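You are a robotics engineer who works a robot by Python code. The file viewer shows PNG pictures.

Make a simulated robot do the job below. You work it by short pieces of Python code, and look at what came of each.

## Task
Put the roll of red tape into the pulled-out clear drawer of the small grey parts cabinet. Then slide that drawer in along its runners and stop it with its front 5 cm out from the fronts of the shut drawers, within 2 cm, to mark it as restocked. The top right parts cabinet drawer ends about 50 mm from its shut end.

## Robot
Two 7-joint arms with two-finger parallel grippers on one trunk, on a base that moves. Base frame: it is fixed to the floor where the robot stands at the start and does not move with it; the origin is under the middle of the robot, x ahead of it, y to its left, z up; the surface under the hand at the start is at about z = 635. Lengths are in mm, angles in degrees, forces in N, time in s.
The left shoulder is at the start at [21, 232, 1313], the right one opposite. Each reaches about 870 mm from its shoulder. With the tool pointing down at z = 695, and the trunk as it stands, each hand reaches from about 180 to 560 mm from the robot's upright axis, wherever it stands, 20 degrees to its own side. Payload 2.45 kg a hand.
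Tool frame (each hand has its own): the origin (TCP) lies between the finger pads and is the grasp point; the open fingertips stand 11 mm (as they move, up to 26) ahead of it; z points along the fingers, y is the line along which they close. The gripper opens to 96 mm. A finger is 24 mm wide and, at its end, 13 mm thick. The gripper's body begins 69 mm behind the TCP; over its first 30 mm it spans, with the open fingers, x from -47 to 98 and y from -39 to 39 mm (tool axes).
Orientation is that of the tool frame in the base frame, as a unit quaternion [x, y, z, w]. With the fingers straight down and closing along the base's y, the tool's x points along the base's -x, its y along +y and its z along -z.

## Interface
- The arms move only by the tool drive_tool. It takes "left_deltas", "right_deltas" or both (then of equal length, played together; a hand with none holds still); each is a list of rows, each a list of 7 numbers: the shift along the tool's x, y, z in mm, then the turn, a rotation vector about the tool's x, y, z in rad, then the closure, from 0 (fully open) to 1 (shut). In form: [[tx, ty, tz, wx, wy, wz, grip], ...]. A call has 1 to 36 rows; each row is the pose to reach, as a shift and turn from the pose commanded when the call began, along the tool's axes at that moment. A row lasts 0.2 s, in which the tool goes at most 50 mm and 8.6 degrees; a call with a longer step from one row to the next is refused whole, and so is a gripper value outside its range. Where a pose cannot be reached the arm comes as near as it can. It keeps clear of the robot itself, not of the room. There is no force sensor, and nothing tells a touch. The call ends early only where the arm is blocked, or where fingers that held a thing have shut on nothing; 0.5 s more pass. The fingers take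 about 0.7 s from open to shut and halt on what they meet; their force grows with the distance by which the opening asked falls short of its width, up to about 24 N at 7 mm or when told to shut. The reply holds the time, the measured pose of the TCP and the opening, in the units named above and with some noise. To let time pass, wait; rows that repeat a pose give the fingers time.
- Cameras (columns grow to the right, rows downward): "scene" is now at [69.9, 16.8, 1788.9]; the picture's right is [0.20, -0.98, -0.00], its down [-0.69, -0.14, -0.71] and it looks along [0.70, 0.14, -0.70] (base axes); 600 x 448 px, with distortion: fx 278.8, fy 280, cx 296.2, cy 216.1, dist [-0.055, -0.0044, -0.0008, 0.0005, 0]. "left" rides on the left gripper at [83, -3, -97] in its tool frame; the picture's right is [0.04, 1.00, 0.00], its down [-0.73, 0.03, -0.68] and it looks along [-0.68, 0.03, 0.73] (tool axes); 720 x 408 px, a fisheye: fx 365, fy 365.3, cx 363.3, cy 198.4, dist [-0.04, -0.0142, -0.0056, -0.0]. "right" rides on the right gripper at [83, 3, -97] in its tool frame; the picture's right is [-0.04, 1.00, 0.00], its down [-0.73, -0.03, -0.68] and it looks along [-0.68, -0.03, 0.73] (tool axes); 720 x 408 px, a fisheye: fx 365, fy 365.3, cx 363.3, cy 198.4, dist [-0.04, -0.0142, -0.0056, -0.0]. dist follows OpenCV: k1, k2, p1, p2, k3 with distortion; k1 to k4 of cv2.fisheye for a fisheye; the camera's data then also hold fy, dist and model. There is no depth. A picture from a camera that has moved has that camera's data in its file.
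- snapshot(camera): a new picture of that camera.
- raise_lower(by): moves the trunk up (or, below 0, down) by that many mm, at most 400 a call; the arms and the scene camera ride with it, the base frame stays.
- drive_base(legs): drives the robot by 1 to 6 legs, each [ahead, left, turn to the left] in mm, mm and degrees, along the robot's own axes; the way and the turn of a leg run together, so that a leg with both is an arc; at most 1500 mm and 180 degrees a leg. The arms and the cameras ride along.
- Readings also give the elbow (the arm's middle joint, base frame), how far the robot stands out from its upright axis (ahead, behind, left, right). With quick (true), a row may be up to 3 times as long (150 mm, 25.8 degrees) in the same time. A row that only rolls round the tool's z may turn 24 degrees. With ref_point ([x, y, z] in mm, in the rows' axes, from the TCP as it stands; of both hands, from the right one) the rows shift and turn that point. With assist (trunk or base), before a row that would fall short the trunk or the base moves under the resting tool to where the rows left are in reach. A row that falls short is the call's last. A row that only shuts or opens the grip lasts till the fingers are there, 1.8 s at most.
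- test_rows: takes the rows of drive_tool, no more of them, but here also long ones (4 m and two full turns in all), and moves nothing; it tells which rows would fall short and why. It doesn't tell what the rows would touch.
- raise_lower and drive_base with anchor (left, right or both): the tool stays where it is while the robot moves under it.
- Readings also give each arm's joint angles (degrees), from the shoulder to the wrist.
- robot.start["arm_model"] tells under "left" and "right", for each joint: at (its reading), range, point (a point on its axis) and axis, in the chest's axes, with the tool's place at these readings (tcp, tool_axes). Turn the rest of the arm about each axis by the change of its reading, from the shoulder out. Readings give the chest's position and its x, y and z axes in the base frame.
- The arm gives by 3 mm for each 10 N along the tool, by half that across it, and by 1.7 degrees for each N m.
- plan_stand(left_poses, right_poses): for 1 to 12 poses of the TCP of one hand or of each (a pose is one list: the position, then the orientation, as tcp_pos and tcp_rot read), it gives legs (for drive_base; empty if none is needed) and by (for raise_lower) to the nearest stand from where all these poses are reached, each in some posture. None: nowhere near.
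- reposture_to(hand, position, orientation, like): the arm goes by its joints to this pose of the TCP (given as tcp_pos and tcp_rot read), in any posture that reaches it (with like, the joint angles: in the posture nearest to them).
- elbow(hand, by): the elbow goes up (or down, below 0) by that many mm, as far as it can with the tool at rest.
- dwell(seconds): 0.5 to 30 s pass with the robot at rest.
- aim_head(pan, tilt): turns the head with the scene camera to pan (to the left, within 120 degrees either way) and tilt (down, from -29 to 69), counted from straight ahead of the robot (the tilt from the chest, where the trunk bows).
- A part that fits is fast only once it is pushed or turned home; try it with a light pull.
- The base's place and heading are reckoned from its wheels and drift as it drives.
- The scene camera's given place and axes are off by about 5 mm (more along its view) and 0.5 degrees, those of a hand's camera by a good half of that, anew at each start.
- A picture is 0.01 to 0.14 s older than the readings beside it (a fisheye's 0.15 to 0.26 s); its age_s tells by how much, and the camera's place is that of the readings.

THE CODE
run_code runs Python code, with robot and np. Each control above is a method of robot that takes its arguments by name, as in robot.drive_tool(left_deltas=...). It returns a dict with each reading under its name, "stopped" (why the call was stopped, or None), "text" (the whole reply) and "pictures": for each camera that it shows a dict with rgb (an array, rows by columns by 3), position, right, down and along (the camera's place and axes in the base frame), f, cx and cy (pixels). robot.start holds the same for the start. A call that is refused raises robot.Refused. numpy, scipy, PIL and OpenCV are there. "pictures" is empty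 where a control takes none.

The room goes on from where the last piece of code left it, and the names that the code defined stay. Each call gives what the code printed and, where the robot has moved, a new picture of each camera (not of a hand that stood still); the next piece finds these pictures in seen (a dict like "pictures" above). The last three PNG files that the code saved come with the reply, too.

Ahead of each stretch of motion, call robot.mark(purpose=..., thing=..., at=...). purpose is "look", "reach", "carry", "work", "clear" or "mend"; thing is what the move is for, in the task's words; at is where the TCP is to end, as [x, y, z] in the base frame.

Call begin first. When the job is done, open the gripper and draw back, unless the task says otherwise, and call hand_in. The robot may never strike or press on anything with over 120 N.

Request:
begin()

```text
The code runs in /workdir/runs/start0.
time: 0.0
left_tcp_pos: [398.7, 214.5, 1572.5]
left_tcp_rot: [0.0, 1.0, 0.0, -0.001]
left_finger_gap: 95.8
left_joint angles: [162.5, 19.4, -136.5, 61.5, -29.1, 115.1, -152.9]
left_elbow: [141.0, 328.2, 1617.6]
right_tcp_pos: [345.2, -165.2, 1506.9]
right_tcp_rot: [0.0, 1.0, 0.0, 0.0]
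right_finger_gap: 95.9
right_joint angles: [145.9, 34.0, -96.4, 87.5, -42.6, 115.2, -118.0]
right_elbow: [195.1, -400.4, 1565.3]
trunk travel left (down, up): [-480.0, 87.0]
robot x, y, heading: [0.2, -0.7, 0.1]
stands out: [451.0, 275.0, 407.0, 472.0]
chest position: [4.7, -1.0, 1311.5]
chest axes: [[1.0, 0.0, -0.0064], [0.0, 1.0, 0.0001], [0.0064, -0.0001, 1.0]]
head pan, tilt: [11.6, 44.5]
at 0 s; pictures: scene, right, left
```

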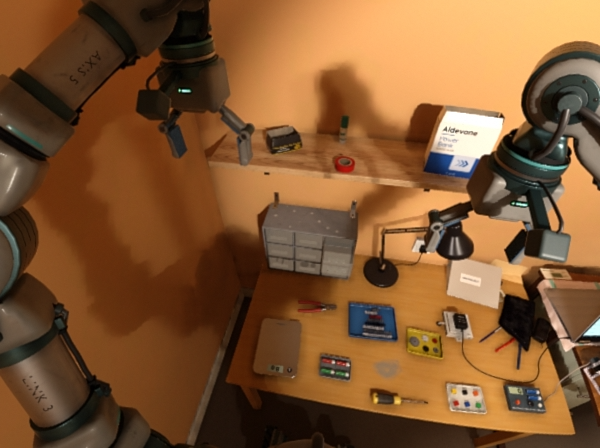

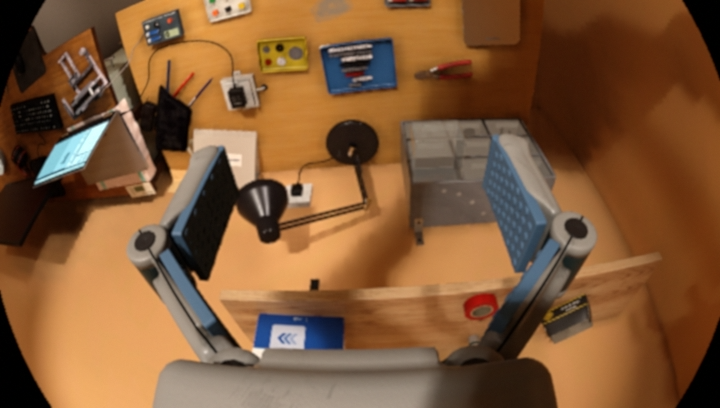

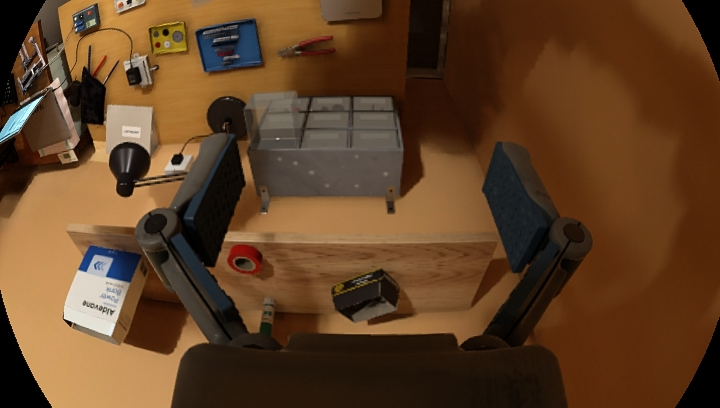

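```python
import cv2, json
from PIL import Image
S=robot.start
print(S.keys())
for k,v in S.items():
    if k not in('pictures','text'): print(k,v)
for k,p in S['pictures'].items():
    print(k,{a:b for a,b in p.items() if a!='rgb'})
def crop(p,box,sc,name):
    im=Image.fromarray(p['rgb']).crop(box); im=im.resize((int(im.width*sc),int(im.height*sc)),Image.BICUBIC); im.save(name)
P0=S['pictures']
crop(P0['scene'],(230,100,430,300),5,'a.png')
crop(P0['left'],(200,70,440,340),4,'b.png')
crop(P0['right'],(380,100,620,350),4,'c.png')
```

```text
dict_keys(['stopped', 'text', 'time', 'left_tcp_pos', 'left_tcp_rot', 'left_finger_gap', 'left_joint angles', 'left_elbow', 'right_tcp_pos', 'right_tcp_rot', 'right_finger_gap', 'right_joint angles', 'right_elbow', 'trunk travel left (down, up)', 'robot x, y, heading', 'stands out', 'chest position', 'chest axes', 'head pan, tilt', 'pictures', 'arm_model'])
stopped None
time 0.0
left_tcp_pos [398.7, 214.5, 1572.5]
left_tcp_rot [0.0, 1.0, 0.0, -0.001]
left_finger_gap 95.8
left_joint angles [162.5, 19.4, -136.5, 61.5, -29.1, 115.1, -152.9]
left_elbow [141.0, 328.2, 1617.6]
right_tcp_pos [345.2, -165.2, 1506.9]
right_tcp_rot [0.0, 1.0, 0.0, 0.0]
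right_finger_gap 95.9
right_joint angles [145.9, 34.0, -96.4, 87.5, -42.6, 115.2, -118.0]
right_elbow [195.1, -400.4, 1565.3]
trunk travel left (down, up) [-480.0, 87.0]
robot x, y, heading [0.2, -0.7, 0.1]
stands out [451.0, 275.0, 407.0, 472.0]
chest position [4.7, -1.0, 1311.5]
chest axes [[1.0, 0.0, -0.0064], [0.0, 1.0, 0.0001], [0.0064, -0.0001, 1.0]]
head pan, tilt [11.6, 44.5]
arm_model {'left': {'at': [162.53, 19.43, -136.5, 61.52, -29.08, 115.14, -152.92], 'range': [[-66.0, 170.0], [-23.0, 147.0], [-147.0, 147.0], [2.0, 144.0], [-164.0, 164.0], [-115.0, 115.0], [-172.0, 172.0]], 'point': [[16.2, 161.6, 1.2], [16.2, 232.5, 1.2], [45.1, 266.8, 93.9], [135.6, 327.0, 310.3], [213.4, 303.5, 378.1], [386.3, 214.8, 471.2], [386.7, 214.8, 416.2]], 'axis': [[0.0, -1.0, 0.0001], [-0.9547, 0.0, 0.2974], [-0.2805, -0.3327, -0.9004], [0.5854, 0.6841, -0.4351], [-0.8024, 0.4119, -0.4319], [0.4551, 0.8904, 0.0037], [-0.0087, 0.0003, 1.0]], 'slides': [False, False, False, False, False, False, False], 'tcp': [388.1, 214.7, 264.6], 'tool_axes': [[-1.0, -0.0001, -0.0087], [0.0, 1.0, -0.0003], [0.0087, -0.0003, -1.0]]}, 'right': {'at': [145.94, 34.03, -96.36, 87.49, -42.59, 115.17, -118.04], 'range': [[-66.0, 170.0], [-23.0, 147.0], [-147.0, 147.0], [2.0, 144.0], [-164.0, 164.0], [-115.0, 115.0], [-172.0, 172.0]], 'point': [[16.2, -161.3, 1.3], [16.2, -232.2, 1.3], [63.8, -289.8, 72.1], [187.1, -399.2, 249.6], [243.3, -336.4, 313.5], [334.2, -164.3, 406.0], [334.7, -164.3, 351.0]], 'axis': [[0.0, -1.0, 0.0001], [0.8301, -0.0001, -0.5576], [0.4622, -0.5595, 0.688], [-0.7904, 0.0919, 0.6057], [0.422, 0.7985, 0.4294], [-0.8824, 0.4704, -0.0075], [0.0088, 0.0005, -1.0]], 'slides': [False, False, False, False, False, False, False], 'tcp': [336.1, -164.2, 199.4], 'tool_axes': [[-1.0, 0.0004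, -0.0088], [0.0004, 1.0, 0.0005], [0.0088, 0.0005, -1.0]]}}
scene {'position': array([  69.9,   16.8, 1788.9]), 'right': array([ 2.019e-01, -9.794e-01, -7.000e-04]), 'down': array([-0.6884, -0.1414, -0.7114]), 'along': array([ 0.6967,  0.1441, -0.7028]), 'f': 278.8, 'cx': 296.2, 'cy': 216.1, 'fy': 280.0, 'dist': array([-0.055 , -0.0044, -0.0008,  0.0005,  0.    ]), 'model': 'radial', 'age_s': 0.098}
right {'position': array([ 262.5, -160.9, 1603.9]), 'right': array([0.0402, 0.9992, 0.0013]), 'down': array([ 0.7337, -0.0303,  0.6788]), 'along': array([ 0.6782, -0.0264, -0.7343]), 'f': 365.0, 'cx': 363.3, 'cy': 198.4, 'fy': 365.3, 'dist': array([-0.04  , -0.0142, -0.0056, -0.    ]), 'model': 'fisheye', 'age_s': 0.215}
left {'position': array([ 316.3,  211.3, 1669.2]), 'right': array([-3.870e-02,  9.993e-01,  3.000e-04]), 'down': array([0.7349, 0.0283, 0.6775]), 'along': array([ 0.6771,  0.0264, -0.7355]), 'f': 365.0, 'cx': 363.3, 'cy': 198.4, 'fy': 365.3, 'dist': array([-0.04  , -0.0142, -0.0056, -0.    ]), 'model': 'fisheye', 'age_s': 0.19}
at 0 s; pictures: a.png, b.png, c.png
```

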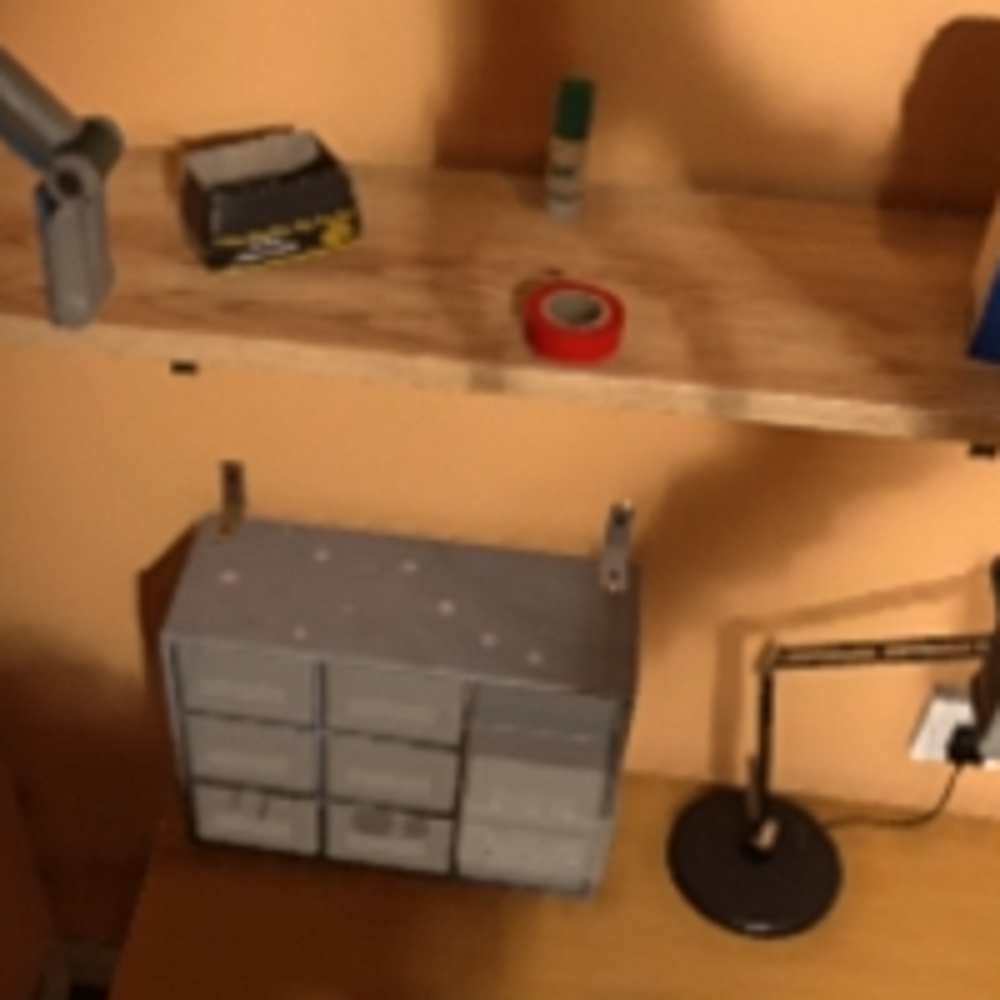

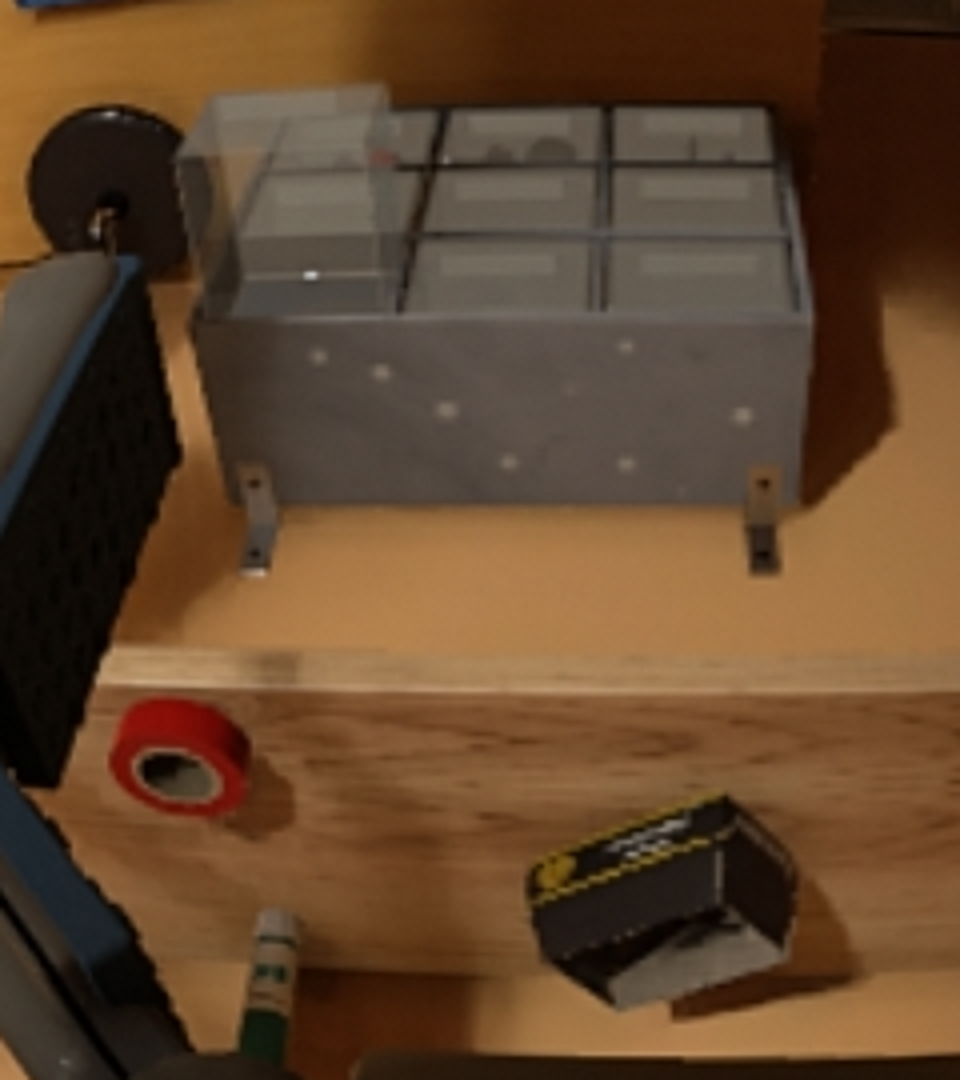

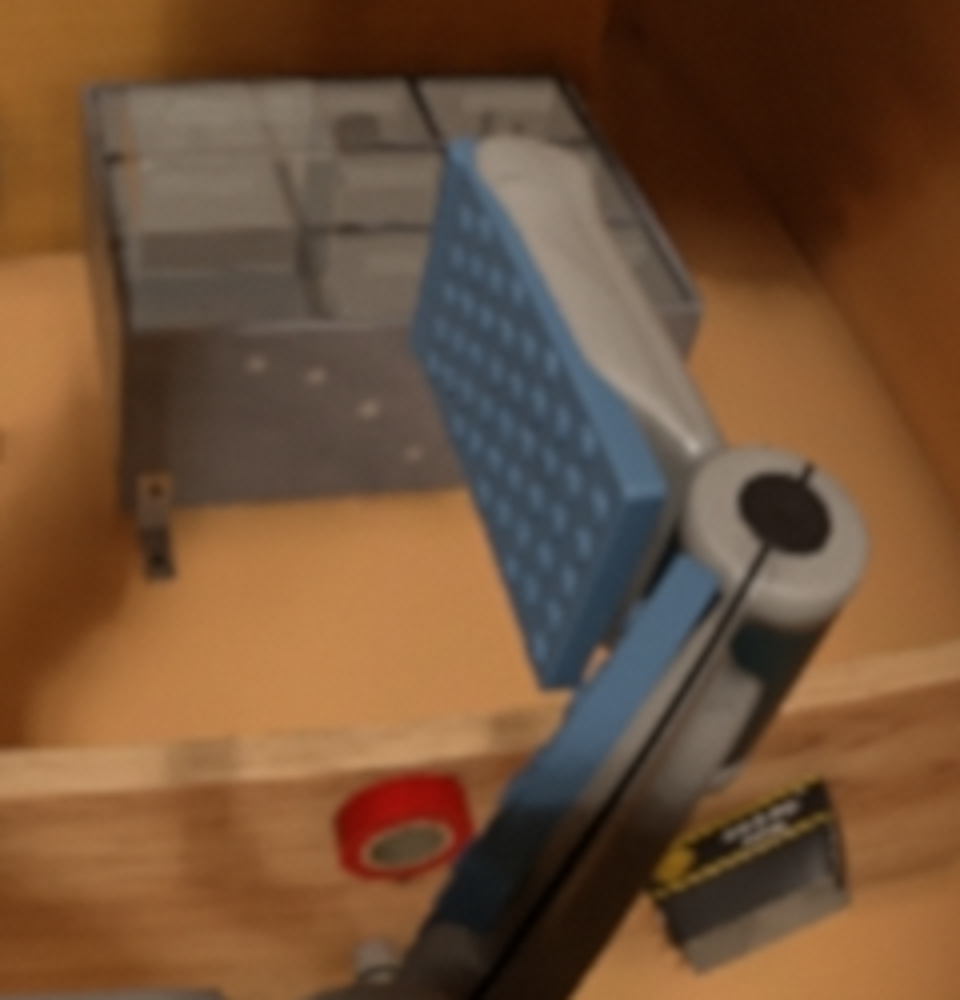

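```python
from scipy.spatial.transform import Rotation as Rot
from scipy.optimize import least_squares
def Kof(p): return np.array([[p['f'],0,p['cx']],[0,p['fy'],p['cy']],[0,0,1.]])
def Rof(p): return np.stack([p['right'],p['down'],p['along']],1)
def ray(p,uv):
    pt=np.array([[uv]],float)
    if p['model']=='fisheye': n=cv2.fisheye.undistortPoints(pt,Kof(p),np.array(p['dist'],float))[0,0]
    else: n=cv2.undistortPointsIter(pt,Kof(p),np.array(p['dist'],float),None,None,(3,100,1e-9))[0,0]
    d=Rof(p)@np.array([n[0],n[1],1]); return np.array(p['position'],float),d/np.linalg.norm(d)
def proj(p,X):
    X=np.atleast_2d(np.array(X,float)); c=(X-p['position'])@Rof(p)
    if p['model']=='fisheye':
        r=np.hypot(c[:,0],c[:,1]); th=np.arctan2(r,c[:,2]); k=p['dist']
        td=th*(1+k[0]*th**2+k[1]*th**4+k[2]*th**6+k[3]*th**8); s=td/np.maximum(r,1e-9)
        return np.stack([p['f']*c[:,0]*s+p['cx'],p['fy']*c[:,1]*s+p['cy']],1)
    return cv2.projectPoints(c.reshape(-1,1,3),np.zeros(3),np.zeros(3),Kof(p),np.array(p['dist'],float))[0][:,0]
def tri(obs):
    A=np.zeros((3,3));b=np.zeros(3)
    for p,uv in obs:
        o,d=ray(p,uv);M=np.eye(3)-np.outer(d,d);A+=M;b+=M@o
    X=np.linalg.solve(A,b)
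    return X.round(1),[ (proj(p,X)[0]-uv).round(1).tolist() for p,uv in obs]
def hit(p,uv,val,ax=2):
    o,d=ray(p,uv);return (o+d*(val-o[ax])/d[ax]).round(1)
def cp(box,sc): return lambda u,v:(box[0]+(u+.5)/sc-.5,box[1]+(v+.5)/sc-.5)
s=cp((230,100),5);l=cp((200,70),4);r=cp((380,100),4)
sc,L,R=P0['scene'],P0['left'],P0['right']
print('tape top',tri([(sc,s(575,308)),(L,l(178,773)),(R,r(406,846))]))
print('dot1',tri([(sc,s(534,657)),(L,l(318,356)),(R,r(256,363))]))
print('dot2',tri([(sc,s(489,640)),(L,l(380,372)),(R,r(316,377))]))
print('dot3',tri([(sc,s(446,607)),(L,l(446,410)),(R,r(368,408))]))
print('dot4',tri([(sc,s(409,567)),(L,l(509,461)),(R,r(414,453))]))
print('dot5',tri([(sc,s(229,577)),(L,l(742,415))]))
print('top FR',tri([(sc,s(630,695)),(L,l(195,320)),(R,r(125,335))]))
print('top FL',tri([(sc,s(165,635)),(L,l(812,317)),(R,r(698,308))]))
print('top BR',tri([(sc,s(640,566)),(L,l(232,503)),(R,r(122,510))]))
print('bot FL',tri([(sc,s(193,843)),(L,l(775,103)),(R,r(562,75))]))
print('bot FR',tri([(sc,s(597,893)),(R,r(85,85))]))
print('shelf knot top',tri([(sc,s(490,368)),(L,l(268,682)),(R,r(200,783))]))
print('glue base',tri([(sc,s(563,212)),(L,l(277,915)),(R,r(374,945))]))
```

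```text
tape top (array([ 813.7,   21.5, 1304.9]), [[-1.2, 0.2], [-1.2, 0.9], [-0.9, -0.3]])
dot1 (array([866.2,  15.3, 931.2]), [[-1.0, 0.1], [-0.8, 0.1], [-0.8, 0.4]])
dot2 (array([876.4,  55.1, 933.7]), [[-1.2, -0.1], [-1.0, 0.1], [-0.9, 0.2]])
dot3 (array([908.1,  95.9, 931.7]), [[-1.1, 0.2], [-1.0, 0.1], [-0.8, 0.4]])
dot4 (array([949.4, 135.7, 933.2]), [[-1.2, 0.0], [-1.2, 0.2], [-0.8, 0.2]])
dot5 (array([925.3, 291.5, 910.3]), [[-0.5, 0.5], [-0.7, 1.0]])
top FR (array([846.8, -67.2, 922.3]), [[-0.8, 0.4], [-0.8, 0.8], [-0.5, 0.1]])
top FL (array([830., 325., 928.]), [[-1.3, 0.3], [-1.6, 0.5], [-0.4, 0.3]])
top BR (array([998.9, -64.4, 927.9]), [[-1.4, -0.2], [-1.0, 0.1], [-1.2, -0.1]])
bot FL (array([820.1, 320.3, 644.8]), [[-1.4, -0.2], [-1.4, -0.3], [-0.8, 0.2]])
bot FR (array([787.5, -75. , 723. ]), [[0.1, 0.4], [0.2, 0.5]])
shelf knot top (array([ 966.1,   17.5, 1145.9]), [[15.3, 1.5], [2.3, 9.0], [22.5, -10.6]])
glue base (array([ 955.3,   39.8, 1288.4]), [[-1.3, 0.5], [-1.1, 0.8], [-1.0, 0.2]])
at 0 s; pictures: none, as the robot has not moved
```

```python
def avg(cam,n=8):
    ps=[robot.snapshot(camera=cam)['pictures'][cam] for _ in range(n)]
    p=dict(ps[-1]); p['rgb']=np.mean([q['rgb'].astype(float) for q in ps],0).round().astype(np.uint8)
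    for k in('position','right','down','along'): p[k]=np.mean([q[k] for q in ps],0)
    return p
def cropc(p,box,sc,name,lo=1,hi=99,pts=None,lines=None):
    a=p['rgb'][box[1]:box[3],box[0]:box[2]].astype(np.float32)
    a0,a1=np.percentile(a,lo),np.percentile(a,hi)
    a=cv2.resize(a,None,fx=sc,fy=sc,interpolation=cv2.INTER_CUBIC)
    a=np.ascontiguousarray(np.clip((a-a0)/(a1-a0)*255,0,255).astype(np.uint8))
    f=lambda X:((proj(p,X)-np.array(box[:2])+.5)*sc-.5)
    if pts is not None:
        for q in f(pts): cv2.circle(a,tuple(int(round(t)) for t in q),3,(0,255,0),1)
    if lines is not None:
        for A,B in lines:
            q=f(np.linspace(A,B,12)); cv2.polylines(a,[q.round().astype(np.int32)],False,(0,255,255),1)
    Image.fromarray(a).save(name)
sc0,L0,R0=avg('scene'),avg('left'),avg('right')
cropc(sc0,(250,190,370,290),9,'a.png')
cropc(L0,(235,80,335,170),11,'b.png')
cropc(R0,(390,110,490,200),11,'c.png')
for uv in [(226,381),(574,433),(262,266),(400,410)]: print(hit(sc0,uv,635))
for uv in [s(0,318),s(490,368),s(990,412)]: print(hit(sc0,uv,1283))
for uv in [l(110,683),l(500,690),l(950,692)]: print(hit(L0,uv,1283))
for uv in [r(10,793),r(200,783),r(900,690)]: print(hit(R0,uv,1283))
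```

```text
[302.2 334.5 635. ]
[ 335.4 -940.1  635. ]
[832.9 349.6 635. ]
[ 333.7 -303.1  635. ]
[ 764.1  378.8 1283. ]
[ 773.    63.9 1283. ]
[ 791.5 -234.7 1283. ]
[ 778.9   -5.2 1283. ]
[ 771.3  165.8 1283. ]
[ 766.7  351.4 1283. ]
[ 785.3 -150.2 1283. ]
[ 784.2  -70.3 1283. ]
[ 772.1  286.2 1283. ]
at 0 s; pictures: a.png, b.png, c.png
```

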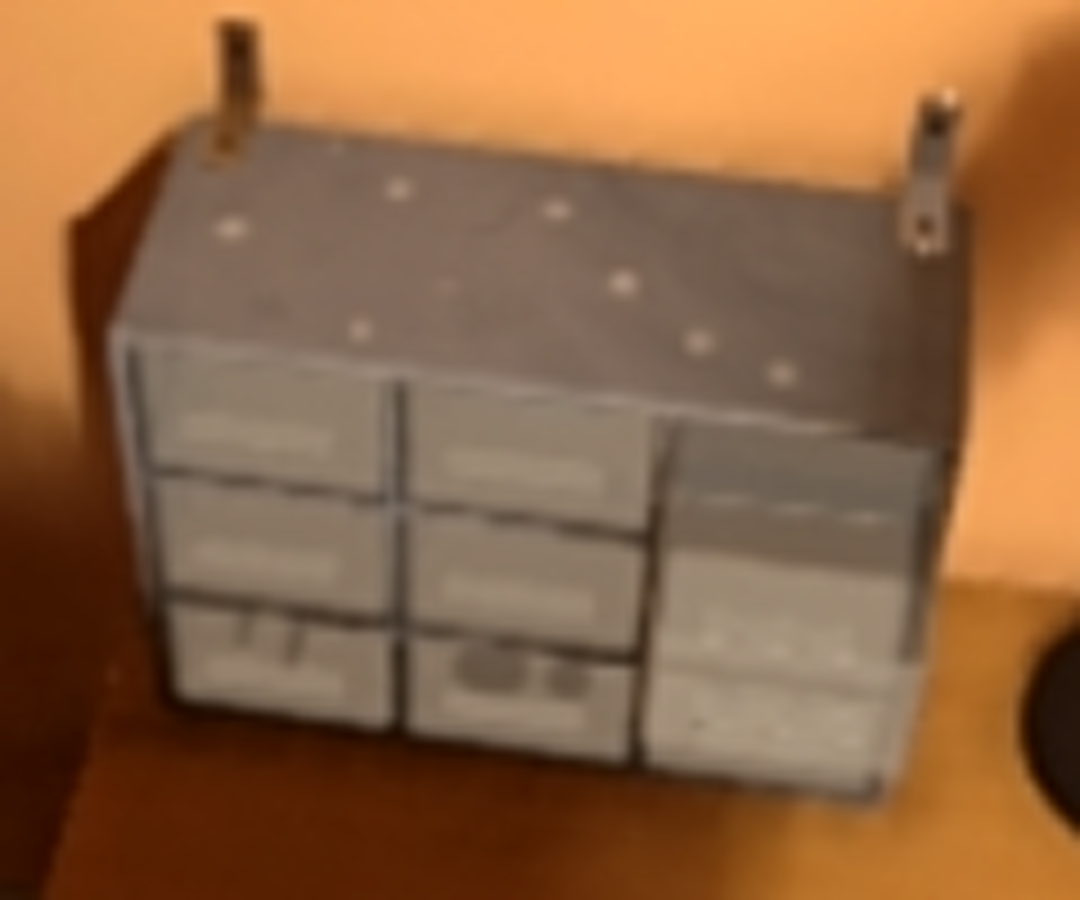

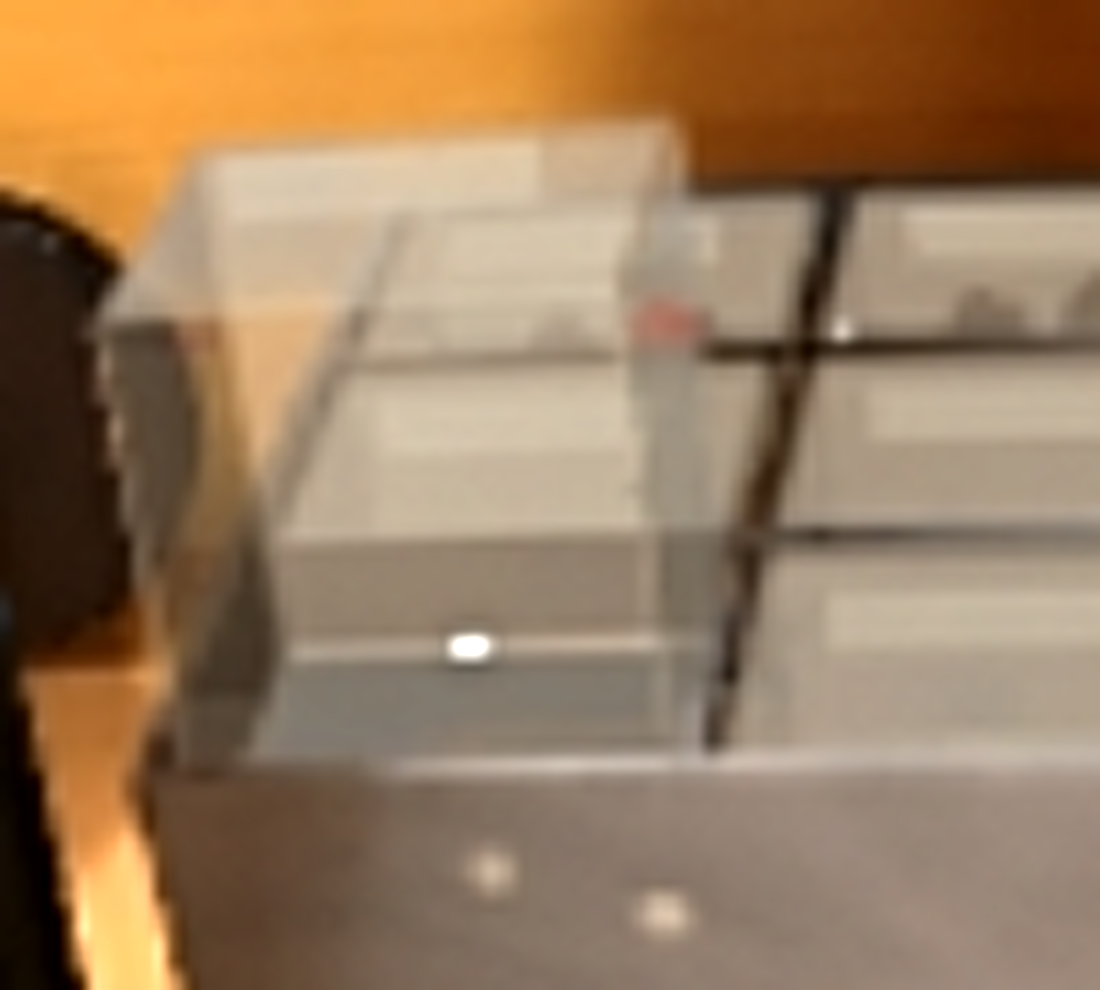

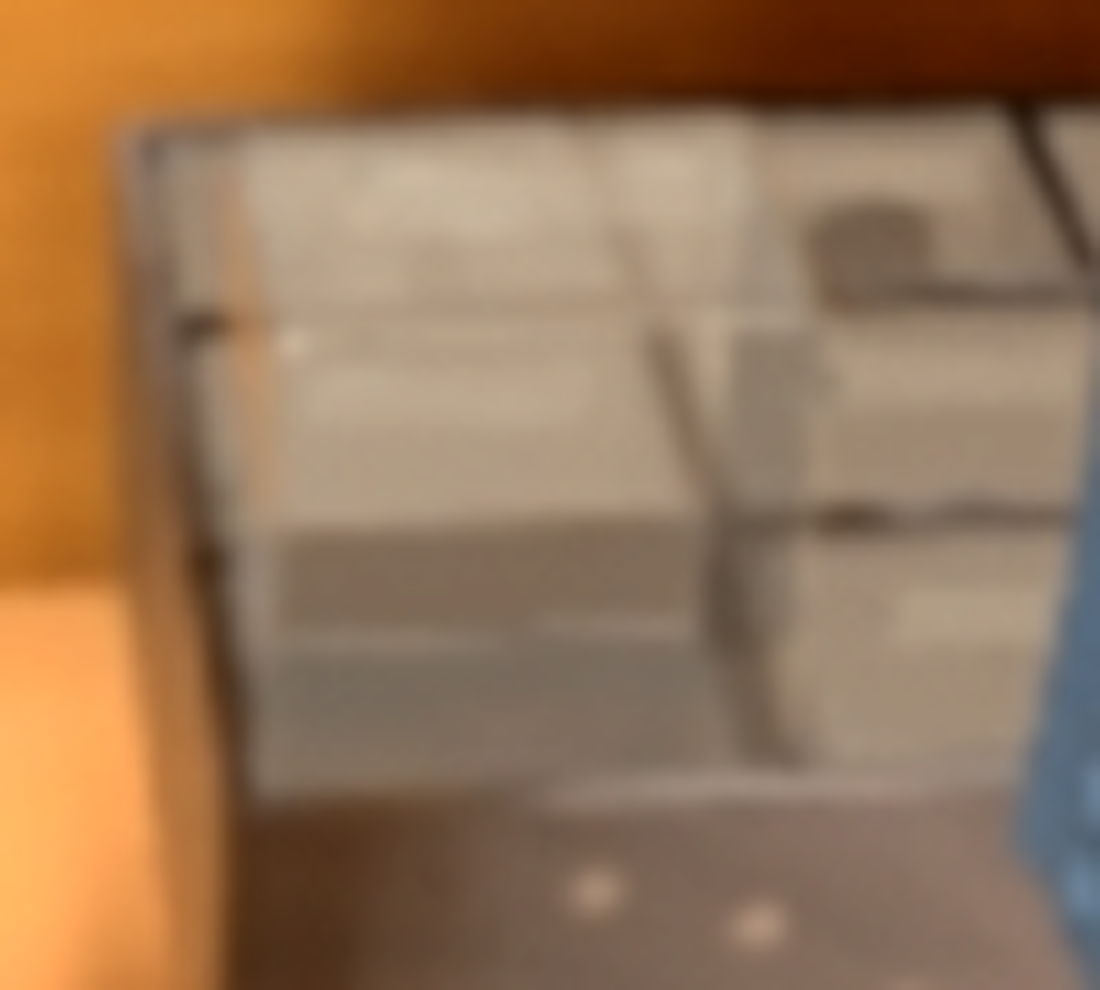

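```python
s2=cp((250,190),9);l2=cp((235,80),11);r2=cp((390,110),11)
print('top FR',tri([(L0,l2(98,325)),(R0,r2(226,335))]))
print('top FL',tri([(L0,l2(697,298)),(R0,r2(820,320))]))
print('bot FR',tri([(L0,l2(195,155)),(R0,r2(222,135))]))
print('bot FL',tri([(L0,l2(675,118)),(R0,r2(752,115))]))
print('dot1',tri([(L0,l2(490,872)),(R0,r2(595,890))]),tri([(L0,l2(490,872)),(R0,r2(595,890)),(sc0,s2(782,374))]))
print('dot2',tri([(L0,l2(664,913)),(R0,r2(758,925))]),tri([(L0,l2(664,913)),(R0,r2(758,925)),(sc0,s2(699,342))]))
cropc(sc0,(325,148,365,180),20,'a.png',0,100)
cropc(L0,(220,235,275,285),16,'b.png',0,100)
cropc(sc0,(120,40,280,180),6,'c.png',0,100)
q=[0,1,0,0]
for h in('left','right'):
  for poses in ([[814,21,1300]+q],[[780,0,860]+q],[[814,21,1300]+q,[780,0,860]+q]):
    print(h,poses,robot.plan_stand(**{h+'_poses':poses})['text'])
```

```text
top FR (array([738.3, -69.8, 894.3]), [[0.1, -0.5], [-0.1, 0.5]])
top FL (array([744.6,  66.4, 877.7]), [[-0.1, 0.3], [0.0, -0.3]])
bot FR (array([729.5, -63.6, 825.5]), [[0.1, -0.5], [-0.1, 0.5]])
bot FL (array([717.8,  56.6, 836. ]), [[0.0, -0.2], [-0.1, 0.2]])
dot1 (array([866.5,  17.4, 930.4]), [[0.0, -0.2], [-0.1, 0.2]]) (array([866.5,  15.2, 931. ]), [[-0.8, -0.1], [-0.9, 0.4], [-1.0, 0.0]])
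dot2 (array([878.2,  57.9, 930.4]), [[-0.0, -0.0], [-0.0, 0.0]]) (array([877.9,  55.5, 931.5]), [[-1.0, 0.1], [-0.8, 0.3], [-1.1, 0.1]])
left [[814, 21, 1300, 0, 1, 0, 0]] legs: [[225.0, -225.0, 0.0], [0.0, 0.0, -30.0]]
by: 0.0
left [[780, 0, 860, 0, 1, 0, 0]] legs: [[225.0, -225.0, 0.0]]
by: -200.0
left [[814, 21, 1300, 0, 1, 0, 0], [780, 0, 860, 0, 1, 0, 0]] legs: [[225.0, -225.0, 0.0], [0.0, 0.0, -30.0]]
by: 0.0
right [[814, 21, 1300, 0, 1, 0, 0]] legs: [[150.0, 0.0, 0.0], [0.0, 0.0, 60.0]]
by: 0.0
right [[780, 0, 860, 0, 1, 0, 0]] legs: [[150.0, 75.0, 0.0], [0.0, 0.0, 30.0]]
by: -100.0
right [[814, 21, 1300, 0, 1, 0, 0], [780, 0, 860, 0, 1, 0, 0]] legs: [[150.0, 0.0, 0.0], [0.0, 0.0, 60.0]]
by: 0.0
at 0 s; pictures: scene, a.png, b.png, c.png
```

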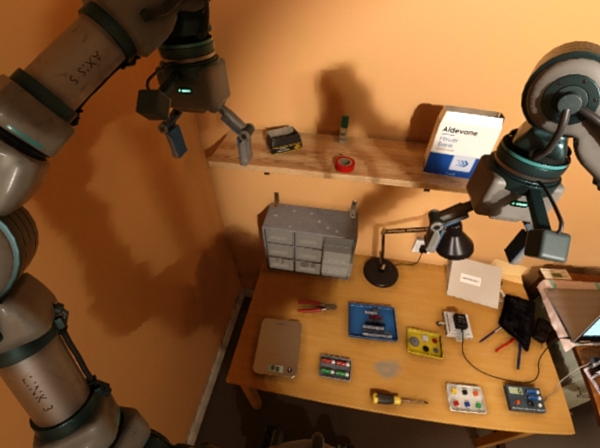

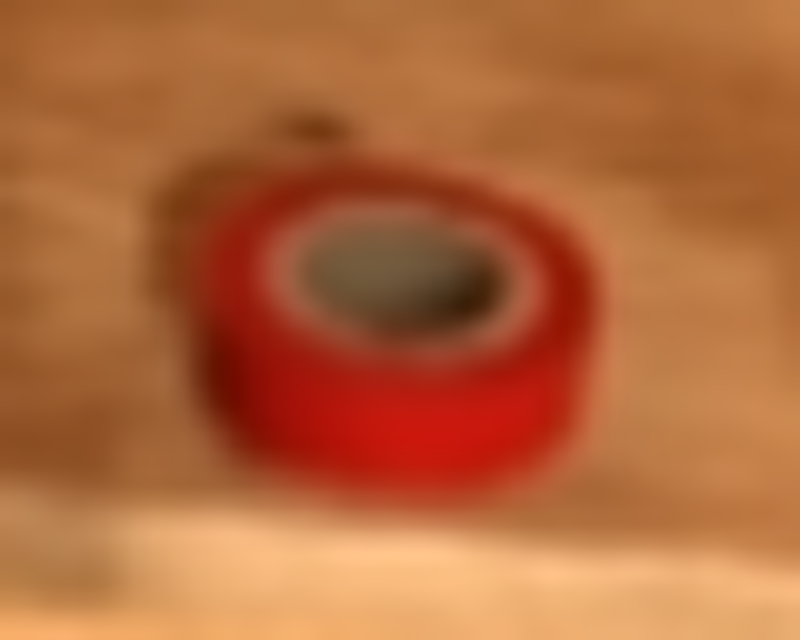

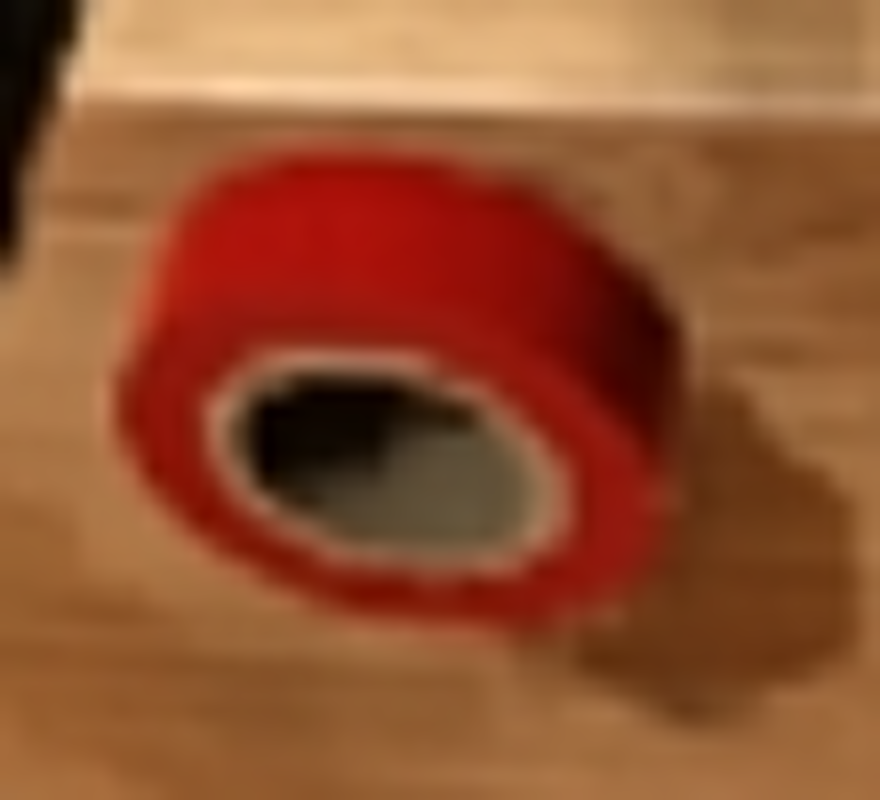

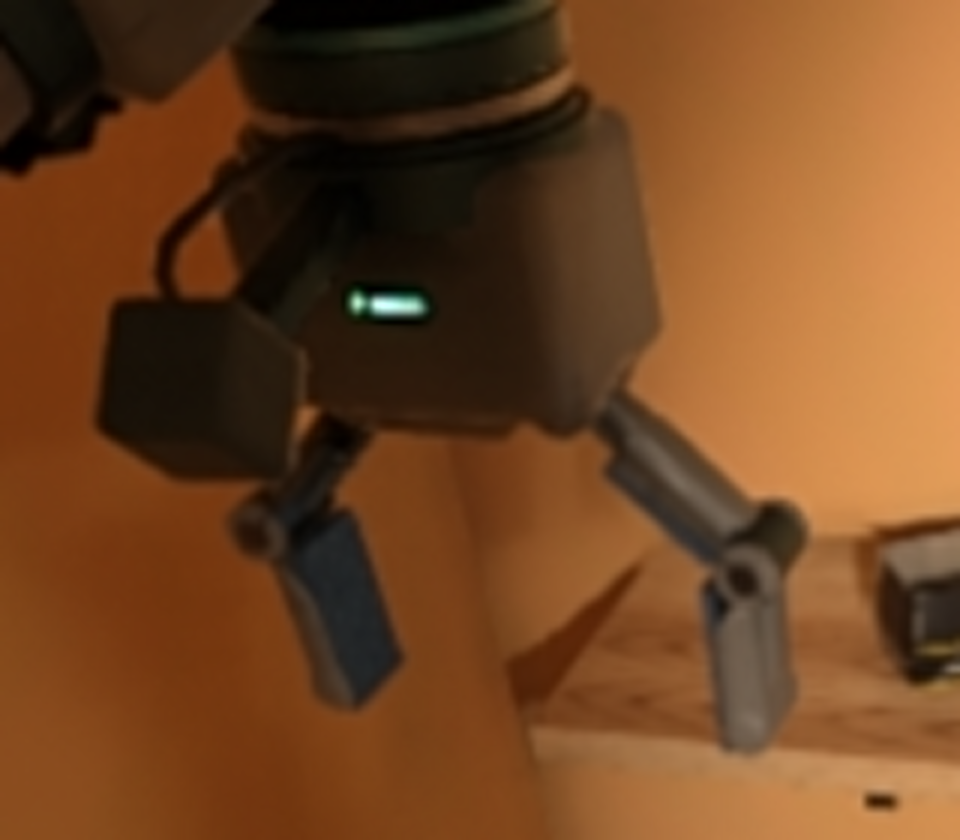

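```python
s3=cp((120,40),6)
print('knuckles',tri([(sc0,s3(740,580)),(L0,(157,227))]),tri([(sc0,s3(250,533)),(L0,(574,236))]))
robot.mark(purpose='look',thing='room between the base and the desk',at=S['left_tcp_pos'])
o=robot.aim_head(pan=0,tilt=69)
print(o['text'])
sc1=avg('scene')
a=(255*(sc1['rgb']/255.)**0.55).astype(np.uint8)
Image.fromarray(a).resize((1200,896),Image.BICUBIC).save('a.png')
```

```text
knuckles (array([ 386.6,  154.4, 1605.8]), [[0.3, -1.0], [1.1, -4.3]]) (array([ 394.5,  284.7, 1599.9]), [[-0.2, -0.0], [-0.9, 0.1]])
time: 1.3
left_tcp_pos: [398.8, 214.5, 1572.1]
left_tcp_rot: [0.0, 1.0, 0.0, -0.001]
left_finger_gap: 95.8
left_joint angles: [162.5, 19.4, -136.5, 61.6, -29.1, 115.1, -152.9]
left_elbow: [141.0, 328.2, 1617.6]
right_tcp_pos: [345.1, -165.1, 1507.3]
right_tcp_rot: [0.0, 1.0, 0.0, -0.001]
right_finger_gap: 95.9
right_joint angles: [145.9, 34.0, -96.3, 87.4, -42.6, 115.3, -118.0]
right_elbow: [195.1, -400.4, 1565.3]
trunk travel left (down, up): [-480.0, 87.0]
robot x, y, heading: [0.2, -0.7, 0.1]
stands out: [451.0, 275.0, 407.0, 471.0]
chest position: [4.7, -1.0, 1311.5]
chest axes: [[1.0, 0.0, -0.0064], [0.0, 1.0, 0.0001], [0.0064, -0.0001, 1.0]]
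head pan, tilt: [0.0, 68.7]
at 1 s; pictures: scene, a.png
```

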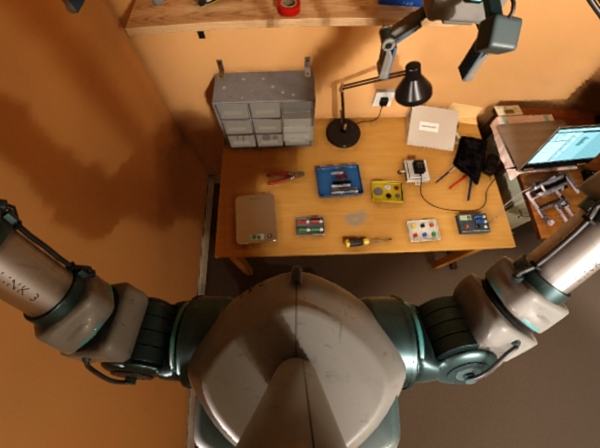

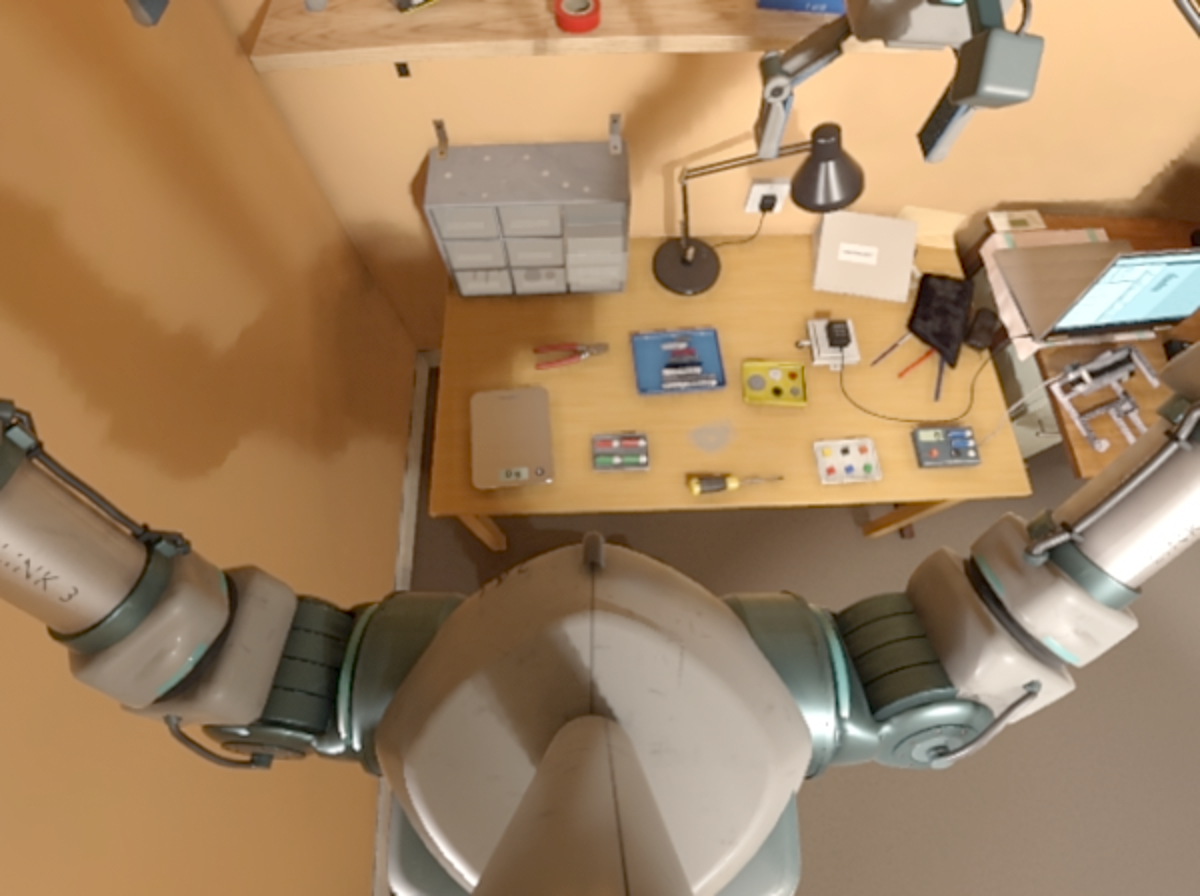

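```python
h2=cp((0,0),2)
print('desk edge',[hit(sc1,h2(*u),635) for u in[(430,515),(700,508),(1031,493)]])
print('desk corner',tri([(sc1,h2(1031,493)),(R0,(116,12))]))
print('leg',hit(sc1,h2(503,550),0),hit(sc1,h2(868,536),0))
print('wall',hit(sc1,h2(430,367),0),hit(sc1,h2(410,590),0),hit(sc1,h2(387,880),0))
for uv in[(574,236),(593,238),(157,227),(136,229),(483,190),(244,182)]:
    print(uv,hit(L0,uv,398.7-12,0)-np.array([398.7,214.5,1572.5]))
def Rtool(head,tilt=0):
    # camera looks toward heading 'head'; tilt>0 points the fingers toward that heading
    return Rot.from_euler('z',head,degrees=True)*Rot.from_euler('y',-tilt,degrees=True)*Rot.from_quat([0,1,0,0])
def torows(p0,R0_,poses):
    return [list(map(float,np.r_[R0_.inv().apply(np.array(p,float)-p0),(R0_.inv()*Rr).as_rotvec(),g])) for p,Rr,g in poses]
cur=o
def state(h='left'): return np.array(cur[h+'_tcp_pos'],float),Rot.from_quat(cur[h+'_tcp_rot'])
def trial(bx,by,th,hg,hp):
    B=Rot.from_euler('z',th,degrees=True).inv()
    W=[([720,21,1390],hg),([814,21,1345],hg),([814,21,1310],hg),([814,21,1335],hg),([660,21,1335],hg),([640,10,1200],(hg+hp)/2),([660,0,1000],hp),([783,-3,970],hp),([783,-3,868],hp),([783,-3,960],hp),([690,-3,960],hp),([690,-3,900],hp),([780,-3,900],hp)]
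    poses=[(B.apply(np.array(p)-[bx,by,0]),B*Rtool(hd),0) for p,hd in W]
    return robot.test_rows(left_deltas=torows(*state(),poses))
for a in[(30,0,-60,-42,-42),(30,0,-60,0,47),(30,0,-60,0,-42),(40,-100,-50,-42,-42),(40,-100,-50,0,47)]:
    t=trial(*a);print(a,t['text'])
print(t.keys())
```

```text
desk edge [array([297.7, 334.9, 635. ]), array([ 312.6, -220.7,  635. ]), array([ 338.4, -943.2,  635. ])]
desk corner (array([ 338.8, -937.6,  634.1]), [[-1.4, -0.0], [-1.4, 0.3]])
leg [330.4 282.2   0. ] [ 369.3 -881.     0. ]
wall [973.5 579.8   0. ] [206.2 563.7   0. ] [-562.2  555.2    0. ]
(574, 236) [-12.   63.2  34.3]
(593, 238) [-12.   70.8  35.4]
(157, 227) [-12.  -59.9  34.9]
(136, 229) [-12.  -67.3  36.3]
(483, 190) [-12.   36.8  14.8]
(244, 182) [-12.  -37.1  14.3]
(30, 0, -60, -42, -42) left hand would fall short: row 1, 2, 3, 4, 5, 6, 7, 9 (row 1: joint 1, 6 at its end (1 is at the shoulder); short by 194.0 mm and 8.0 degrees; another posture of the arm reaches the last pose; with assist the robot looks for a place from which the rows are in reach)
(30, 0, -60, 0, 47) left hand would fall short: row 1, 2, 5, 6, 7 (row 1: joint 1, 6 at its end (1 is at the shoulder); short by 194.0 mm and 26.0 degrees; another posture of the arm reaches the last pose; with assist the robot looks for a place from which the rows are in reach)
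(30, 0, -60, 0, -42) left hand would fall short: row 1, 2, 5, 6, 7, 9 (row 1: joint 1, 6 at its end (1 is at the shoulder); short by 194.0 mm and 26.0 degrees; another posture of the arm reaches the last pose; with assist the robot looks for a place from which the rows are in reach)
(40, -100, -50, -42, -42) left hand would fall short: row 1, 2, 3, 4, 5, 6, 7, 8, 9, 10, 13 (row 1: joint 1, 6 at its end (1 is at the shoulder); short by 130.0 mm and 3.0 degrees; another posture of the arm reaches the last pose; with assist the robot looks for a place from which the rows are in reach)
(40, -100, -50, 0, 47) left hand would fall short: row 1, 5, 6, 7 (row 1: joint 1, 6 at its end (1 is at the shoulder); short by 130.0 mm and 15.0 degrees; another posture of the arm reaches the last pose; with assist the robot looks for a place from which the rows are in reach)
dict_keys(['stopped', 'text', 'left hand would fall short', 'pictures'])
at 1 s; pictures: scene
```

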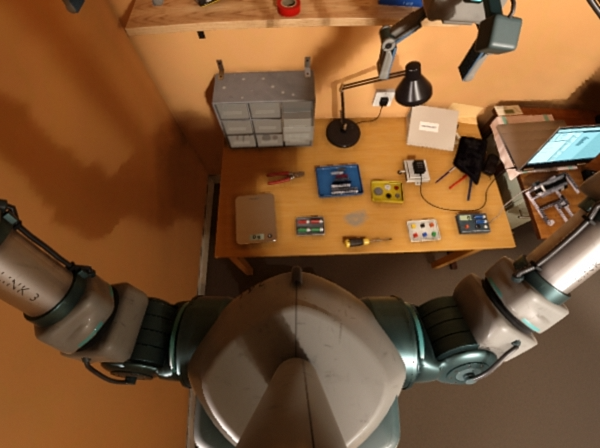

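```python
AM=S['arm_model']
def rodr(a,t):
    K=np.array([[0,-a[2],a[1]],[a[2],0,-a[0]],[-a[1],a[0],0]]);return np.eye(3)+np.sin(t)*K+(1-np.cos(t))*K@K
def fk(h,q):
    m=AM[h];Rm=np.eye(3);t=np.zeros(3);pts=[];axs=[]
    for i in range(7):
        a=np.array(m['axis'][i]);a=a/np.linalg.norm(a);p=np.array(m['point'][i])
        pts.append(Rm@p+t);axs.append(Rm@a)
        Ri=rodr(a,np.radians(q[i]-m['at'][i]))
        t=Rm@(p-Ri@p)+t;Rm=Rm@Ri
    return Rm@np.array(m['tcp'])+t,Rm@np.array(m['tool_axes']).T,np.array(pts),np.array(axs)
def ik(h,p,Rt,q0,it=60):
    q=np.array(q0,float);lo,hi=np.array(AM[h]['range']).T
    for _ in range(it):
        x,Rm,pts,axs=fk(h,q)
        e=np.r_[p-x,200*Rot.from_matrix(Rt@Rm.T).as_rotvec()]
        if np.linalg.norm(e)<.3:return q,True
        J=np.vstack([np.cross(axs,x-pts).T,200*axs.T])
        dq=np.degrees(J.T@np.linalg.solve(J@J.T+100*np.eye(6),e));dq*=min(1,25/abs(dq).max())
        q=np.clip(q+dq,lo,hi)
    return q,False
def tochest(st,p,Rw):
    bx,by,th,dz=st;B=Rot.from_euler('z',th,degrees=True).inv()
    return B.apply(np.array(p,float)-[bx,by,0])-[8,0,1309+dz],(B*Rw).as_matrix()
def swivel(h,q):
    _,_,pts,_=fk(h,q);s_,e,w=pts[1],pts[3],pts[5];a=(w-s_)/np.linalg.norm(w-s_)
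    up=np.array([0,0,1.])-a*a[2];up/=np.linalg.norm(up);out=np.cross(up,a)*(1 if h=='left' else -1)
    return np.degrees(np.arctan2((e-s_)@out,(e-s_)@up))%360
rng=np.random.default_rng(0)
def sols(h,st,p,Rw,n=60):
    lo,hi=np.array(AM[h]['range']).T;pc,Rc=tochest(st,p,Rw);out=[]
    for _ in range(n):
        q,ok=ik(h,pc,Rc,rng.uniform(lo,hi))
        if ok: out.append((round(swivel(h,q)),q.round().astype(int).tolist()))
    return sorted(out)
for st in[(30,0,-60,0),(40,-120,-50,0),(200,-200,0,0)]:
  for p in([814,21,1335],[660,21,1335],[783,-3,868]):
    ss=sols('left',st,p,Rtool(0));print(st,p)
    for x in ss[::max(1,len(ss)//7)]:print('   ',x)
```

```text
(30, 0, -60, 0) [814, 21, 1335]
    (1, [151, 33, 137, 52, -1, 85, -172])
    (17, [-24, 141, -31, 52, 164, -86, 15])
    (63, [-18, 123, 6, 52, -57, 98, -148])
    (69, [-19, 120, 13, 52, -62, 101, -147])
    (88, [153, 67, -143, 52, -78, 109, -144])
    (95, [149, 69, -133, 52, 96, -111, 37])
    (258, [106, 26, 62, 52, 91, 115, 158])
    (272, [113, 24, 73, 52, 78, 108, 159])
    (292, [122, 23, 87, 52, 61, 100, 162])
    (343, [144, 28, 124, 52, -164, -86, 0])
(30, 0, -60, 0) [660, 21, 1335]
    (38, [9, 147, -29, 97, -34, 77, -140])
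    (66, [19, 129, -17, 97, 127, -91, 55])
    (84, [25, 116, -9, 97, -64, 104, -117])
    (100, [27, 104, 0, 97, -72, 115, -112])
    (260, [102, 3, 62, 97, -108, -115, -47])
    (260, [103, 3, 62, 97, -108, -115, -47])
    (288, [122, -4, 81, 97, 57, 95, 142])
    (357, [169, 10, 130, 97, 2, 68, -172])
    (357, [169, 10, 130, 97, 2, 68, -172])
(30, 0, -60, 0) [783, -3, 868]
    (39, [91, 68, -146, 62, -56, 44, -141])
    (39, [92, 68, -147, 62, 124, -44, 39])
    (63, [59, 74, -95, 62, 99, -56, 45])
    (70, [47, 74, -77, 62, -87, 60, -134])
    (99, [16, 65, -23, 62, -110, 75, -136])
    (109, [13, 60, -11, 62, 62, -80, 41])
    (168, [22, 32, 35, 62, 11, -99, 17])
    (247, [57, 15, 92, 62, -59, -82, -20])
    (264, [66, 16, 104, 62, 107, 73, 157])
(40, -120, -50, 0) [814, 21, 1335]
    (21, [-26, 140, -26, 50, -19, 87, -172])
    (56, [-22, 126, 3, 50, -50, 96, -160])
    (75, [-25, 119, 24, 50, 113, -103, 25])
    (85, [150, 64, -143, 50, 105, -107, 26])
    (257, [106, 26, 62, 50, 92, 115, 151])
    (263, [109, 25, 67, 50, 86, 112, 151])
    (310, [129, 23, 102, 50, 45, 94, 159])
(40, -120, -50, 0) [660, 21, 1335]
    (38, [9, 147, -31, 97, -34, 77, -152])
    (42, [11, 144, -29, 97, -37, 79, -149])
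    (96, [30, 108, -6, 97, -70, 112, -125])
    (100, [31, 105, -5, 97, 107, -115, 56])
    (260, [103, 5, 61, 97, -107, -115, -58])
    (260, [103, 5, 61, 97, -107, -115, -58])
    (260, [103, 5, 61, 97, 73, 115, 122])
(40, -120, -50, 0) [783, -3, 868]
    (39, [91, 67, -145, 62, -56, 45, -150])
    (61, [65, 73, -102, 62, 102, -55, 36])
    (122, [14, 53, -1, 62, -129, 86, -152])
    (138, [15, 45, 12, 62, -142, 92, -158])
    (208, [38, 18, 62, 62, 154, 96, 167])
    (252, [60, 14, 95, 62, -63, -79, -30])
    (290, [78, 20, 123, 62, -94, -60, -34])
    (314, [88, 28, 139, 62, -117, -48, -30])
(200, -200, 0, 0) [814, 21, 1335]
    (50, [125, 15, -131, 45, 134, -96, 19])
    (72, [118, 19, -109, 45, -65, 103, -156])
    (76, [117, 20, -105, 45, -69, 104, -156])
    (89, [112, 20, -91, 45, -80, 109, -154])
    (89, [112, 20, -91, 45, 100, -109, 26])
    (96, [109, 20, -84, 45, -86, 112, -154])
    (97, [109, 20, -83, 45, 93, -112, 26])
    (98, [108, 20, -81, 45, -89, 113, -154])
    (100, [107, 20, -78, 45, -91, 114, -154])
    (102, [106, 20, -77, 45, -92, 114, -154])
    (104, [106, 20, -75, 45, -94, 115, -154])
    (104, [106, 20, -75, 45, 86, -115, 26])
    (259, [107, -22, 78, 45, 92, 114, 156])
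(200, -200, 0, 0) [660, 21, 1335]
    (52, [-31, 147, 43, 94, 136, -84, 38])
    (52, [-31, 147, 43, 94, 136, -84, 38])
    (59, [144, 36, -129, 94, -49, 88, -138])
    (85, [-58, 137, 84, 94, 115, -104, 53])
    (93, [-66, 136, 95, 94, 110, -110, 55])
    (100, [107, 43, -75, 94, -74, 115, -123])
    (100, [107, 43, -75, 94, -74, 115, -123])
    (100, [107, 43, -75, 94, 106, -115, 57])
(200, -200, 0, 0) [783, -3, 868]
    (36, [90, 12, -147, 58, -51, 45, -152])
    (55, [84, 19, -129, 58, 109, -53, 35])
    (89, [68, 24, -93, 58, -101, 70, -144])
    (118, [54, 21, -61, 58, -125, 83, -150])
    (130, [49, 18, -49, 58, -135, 88, -154])
    (145, [44, 13, -34, 58, 32, -93, 20])
    (200, [40, -11, 15, 58, -18, -96, -6])
    (225, [46, -22, 39, 58, 139, 89, 163])
at 1 s; pictures: none, as the robot has not moved
```

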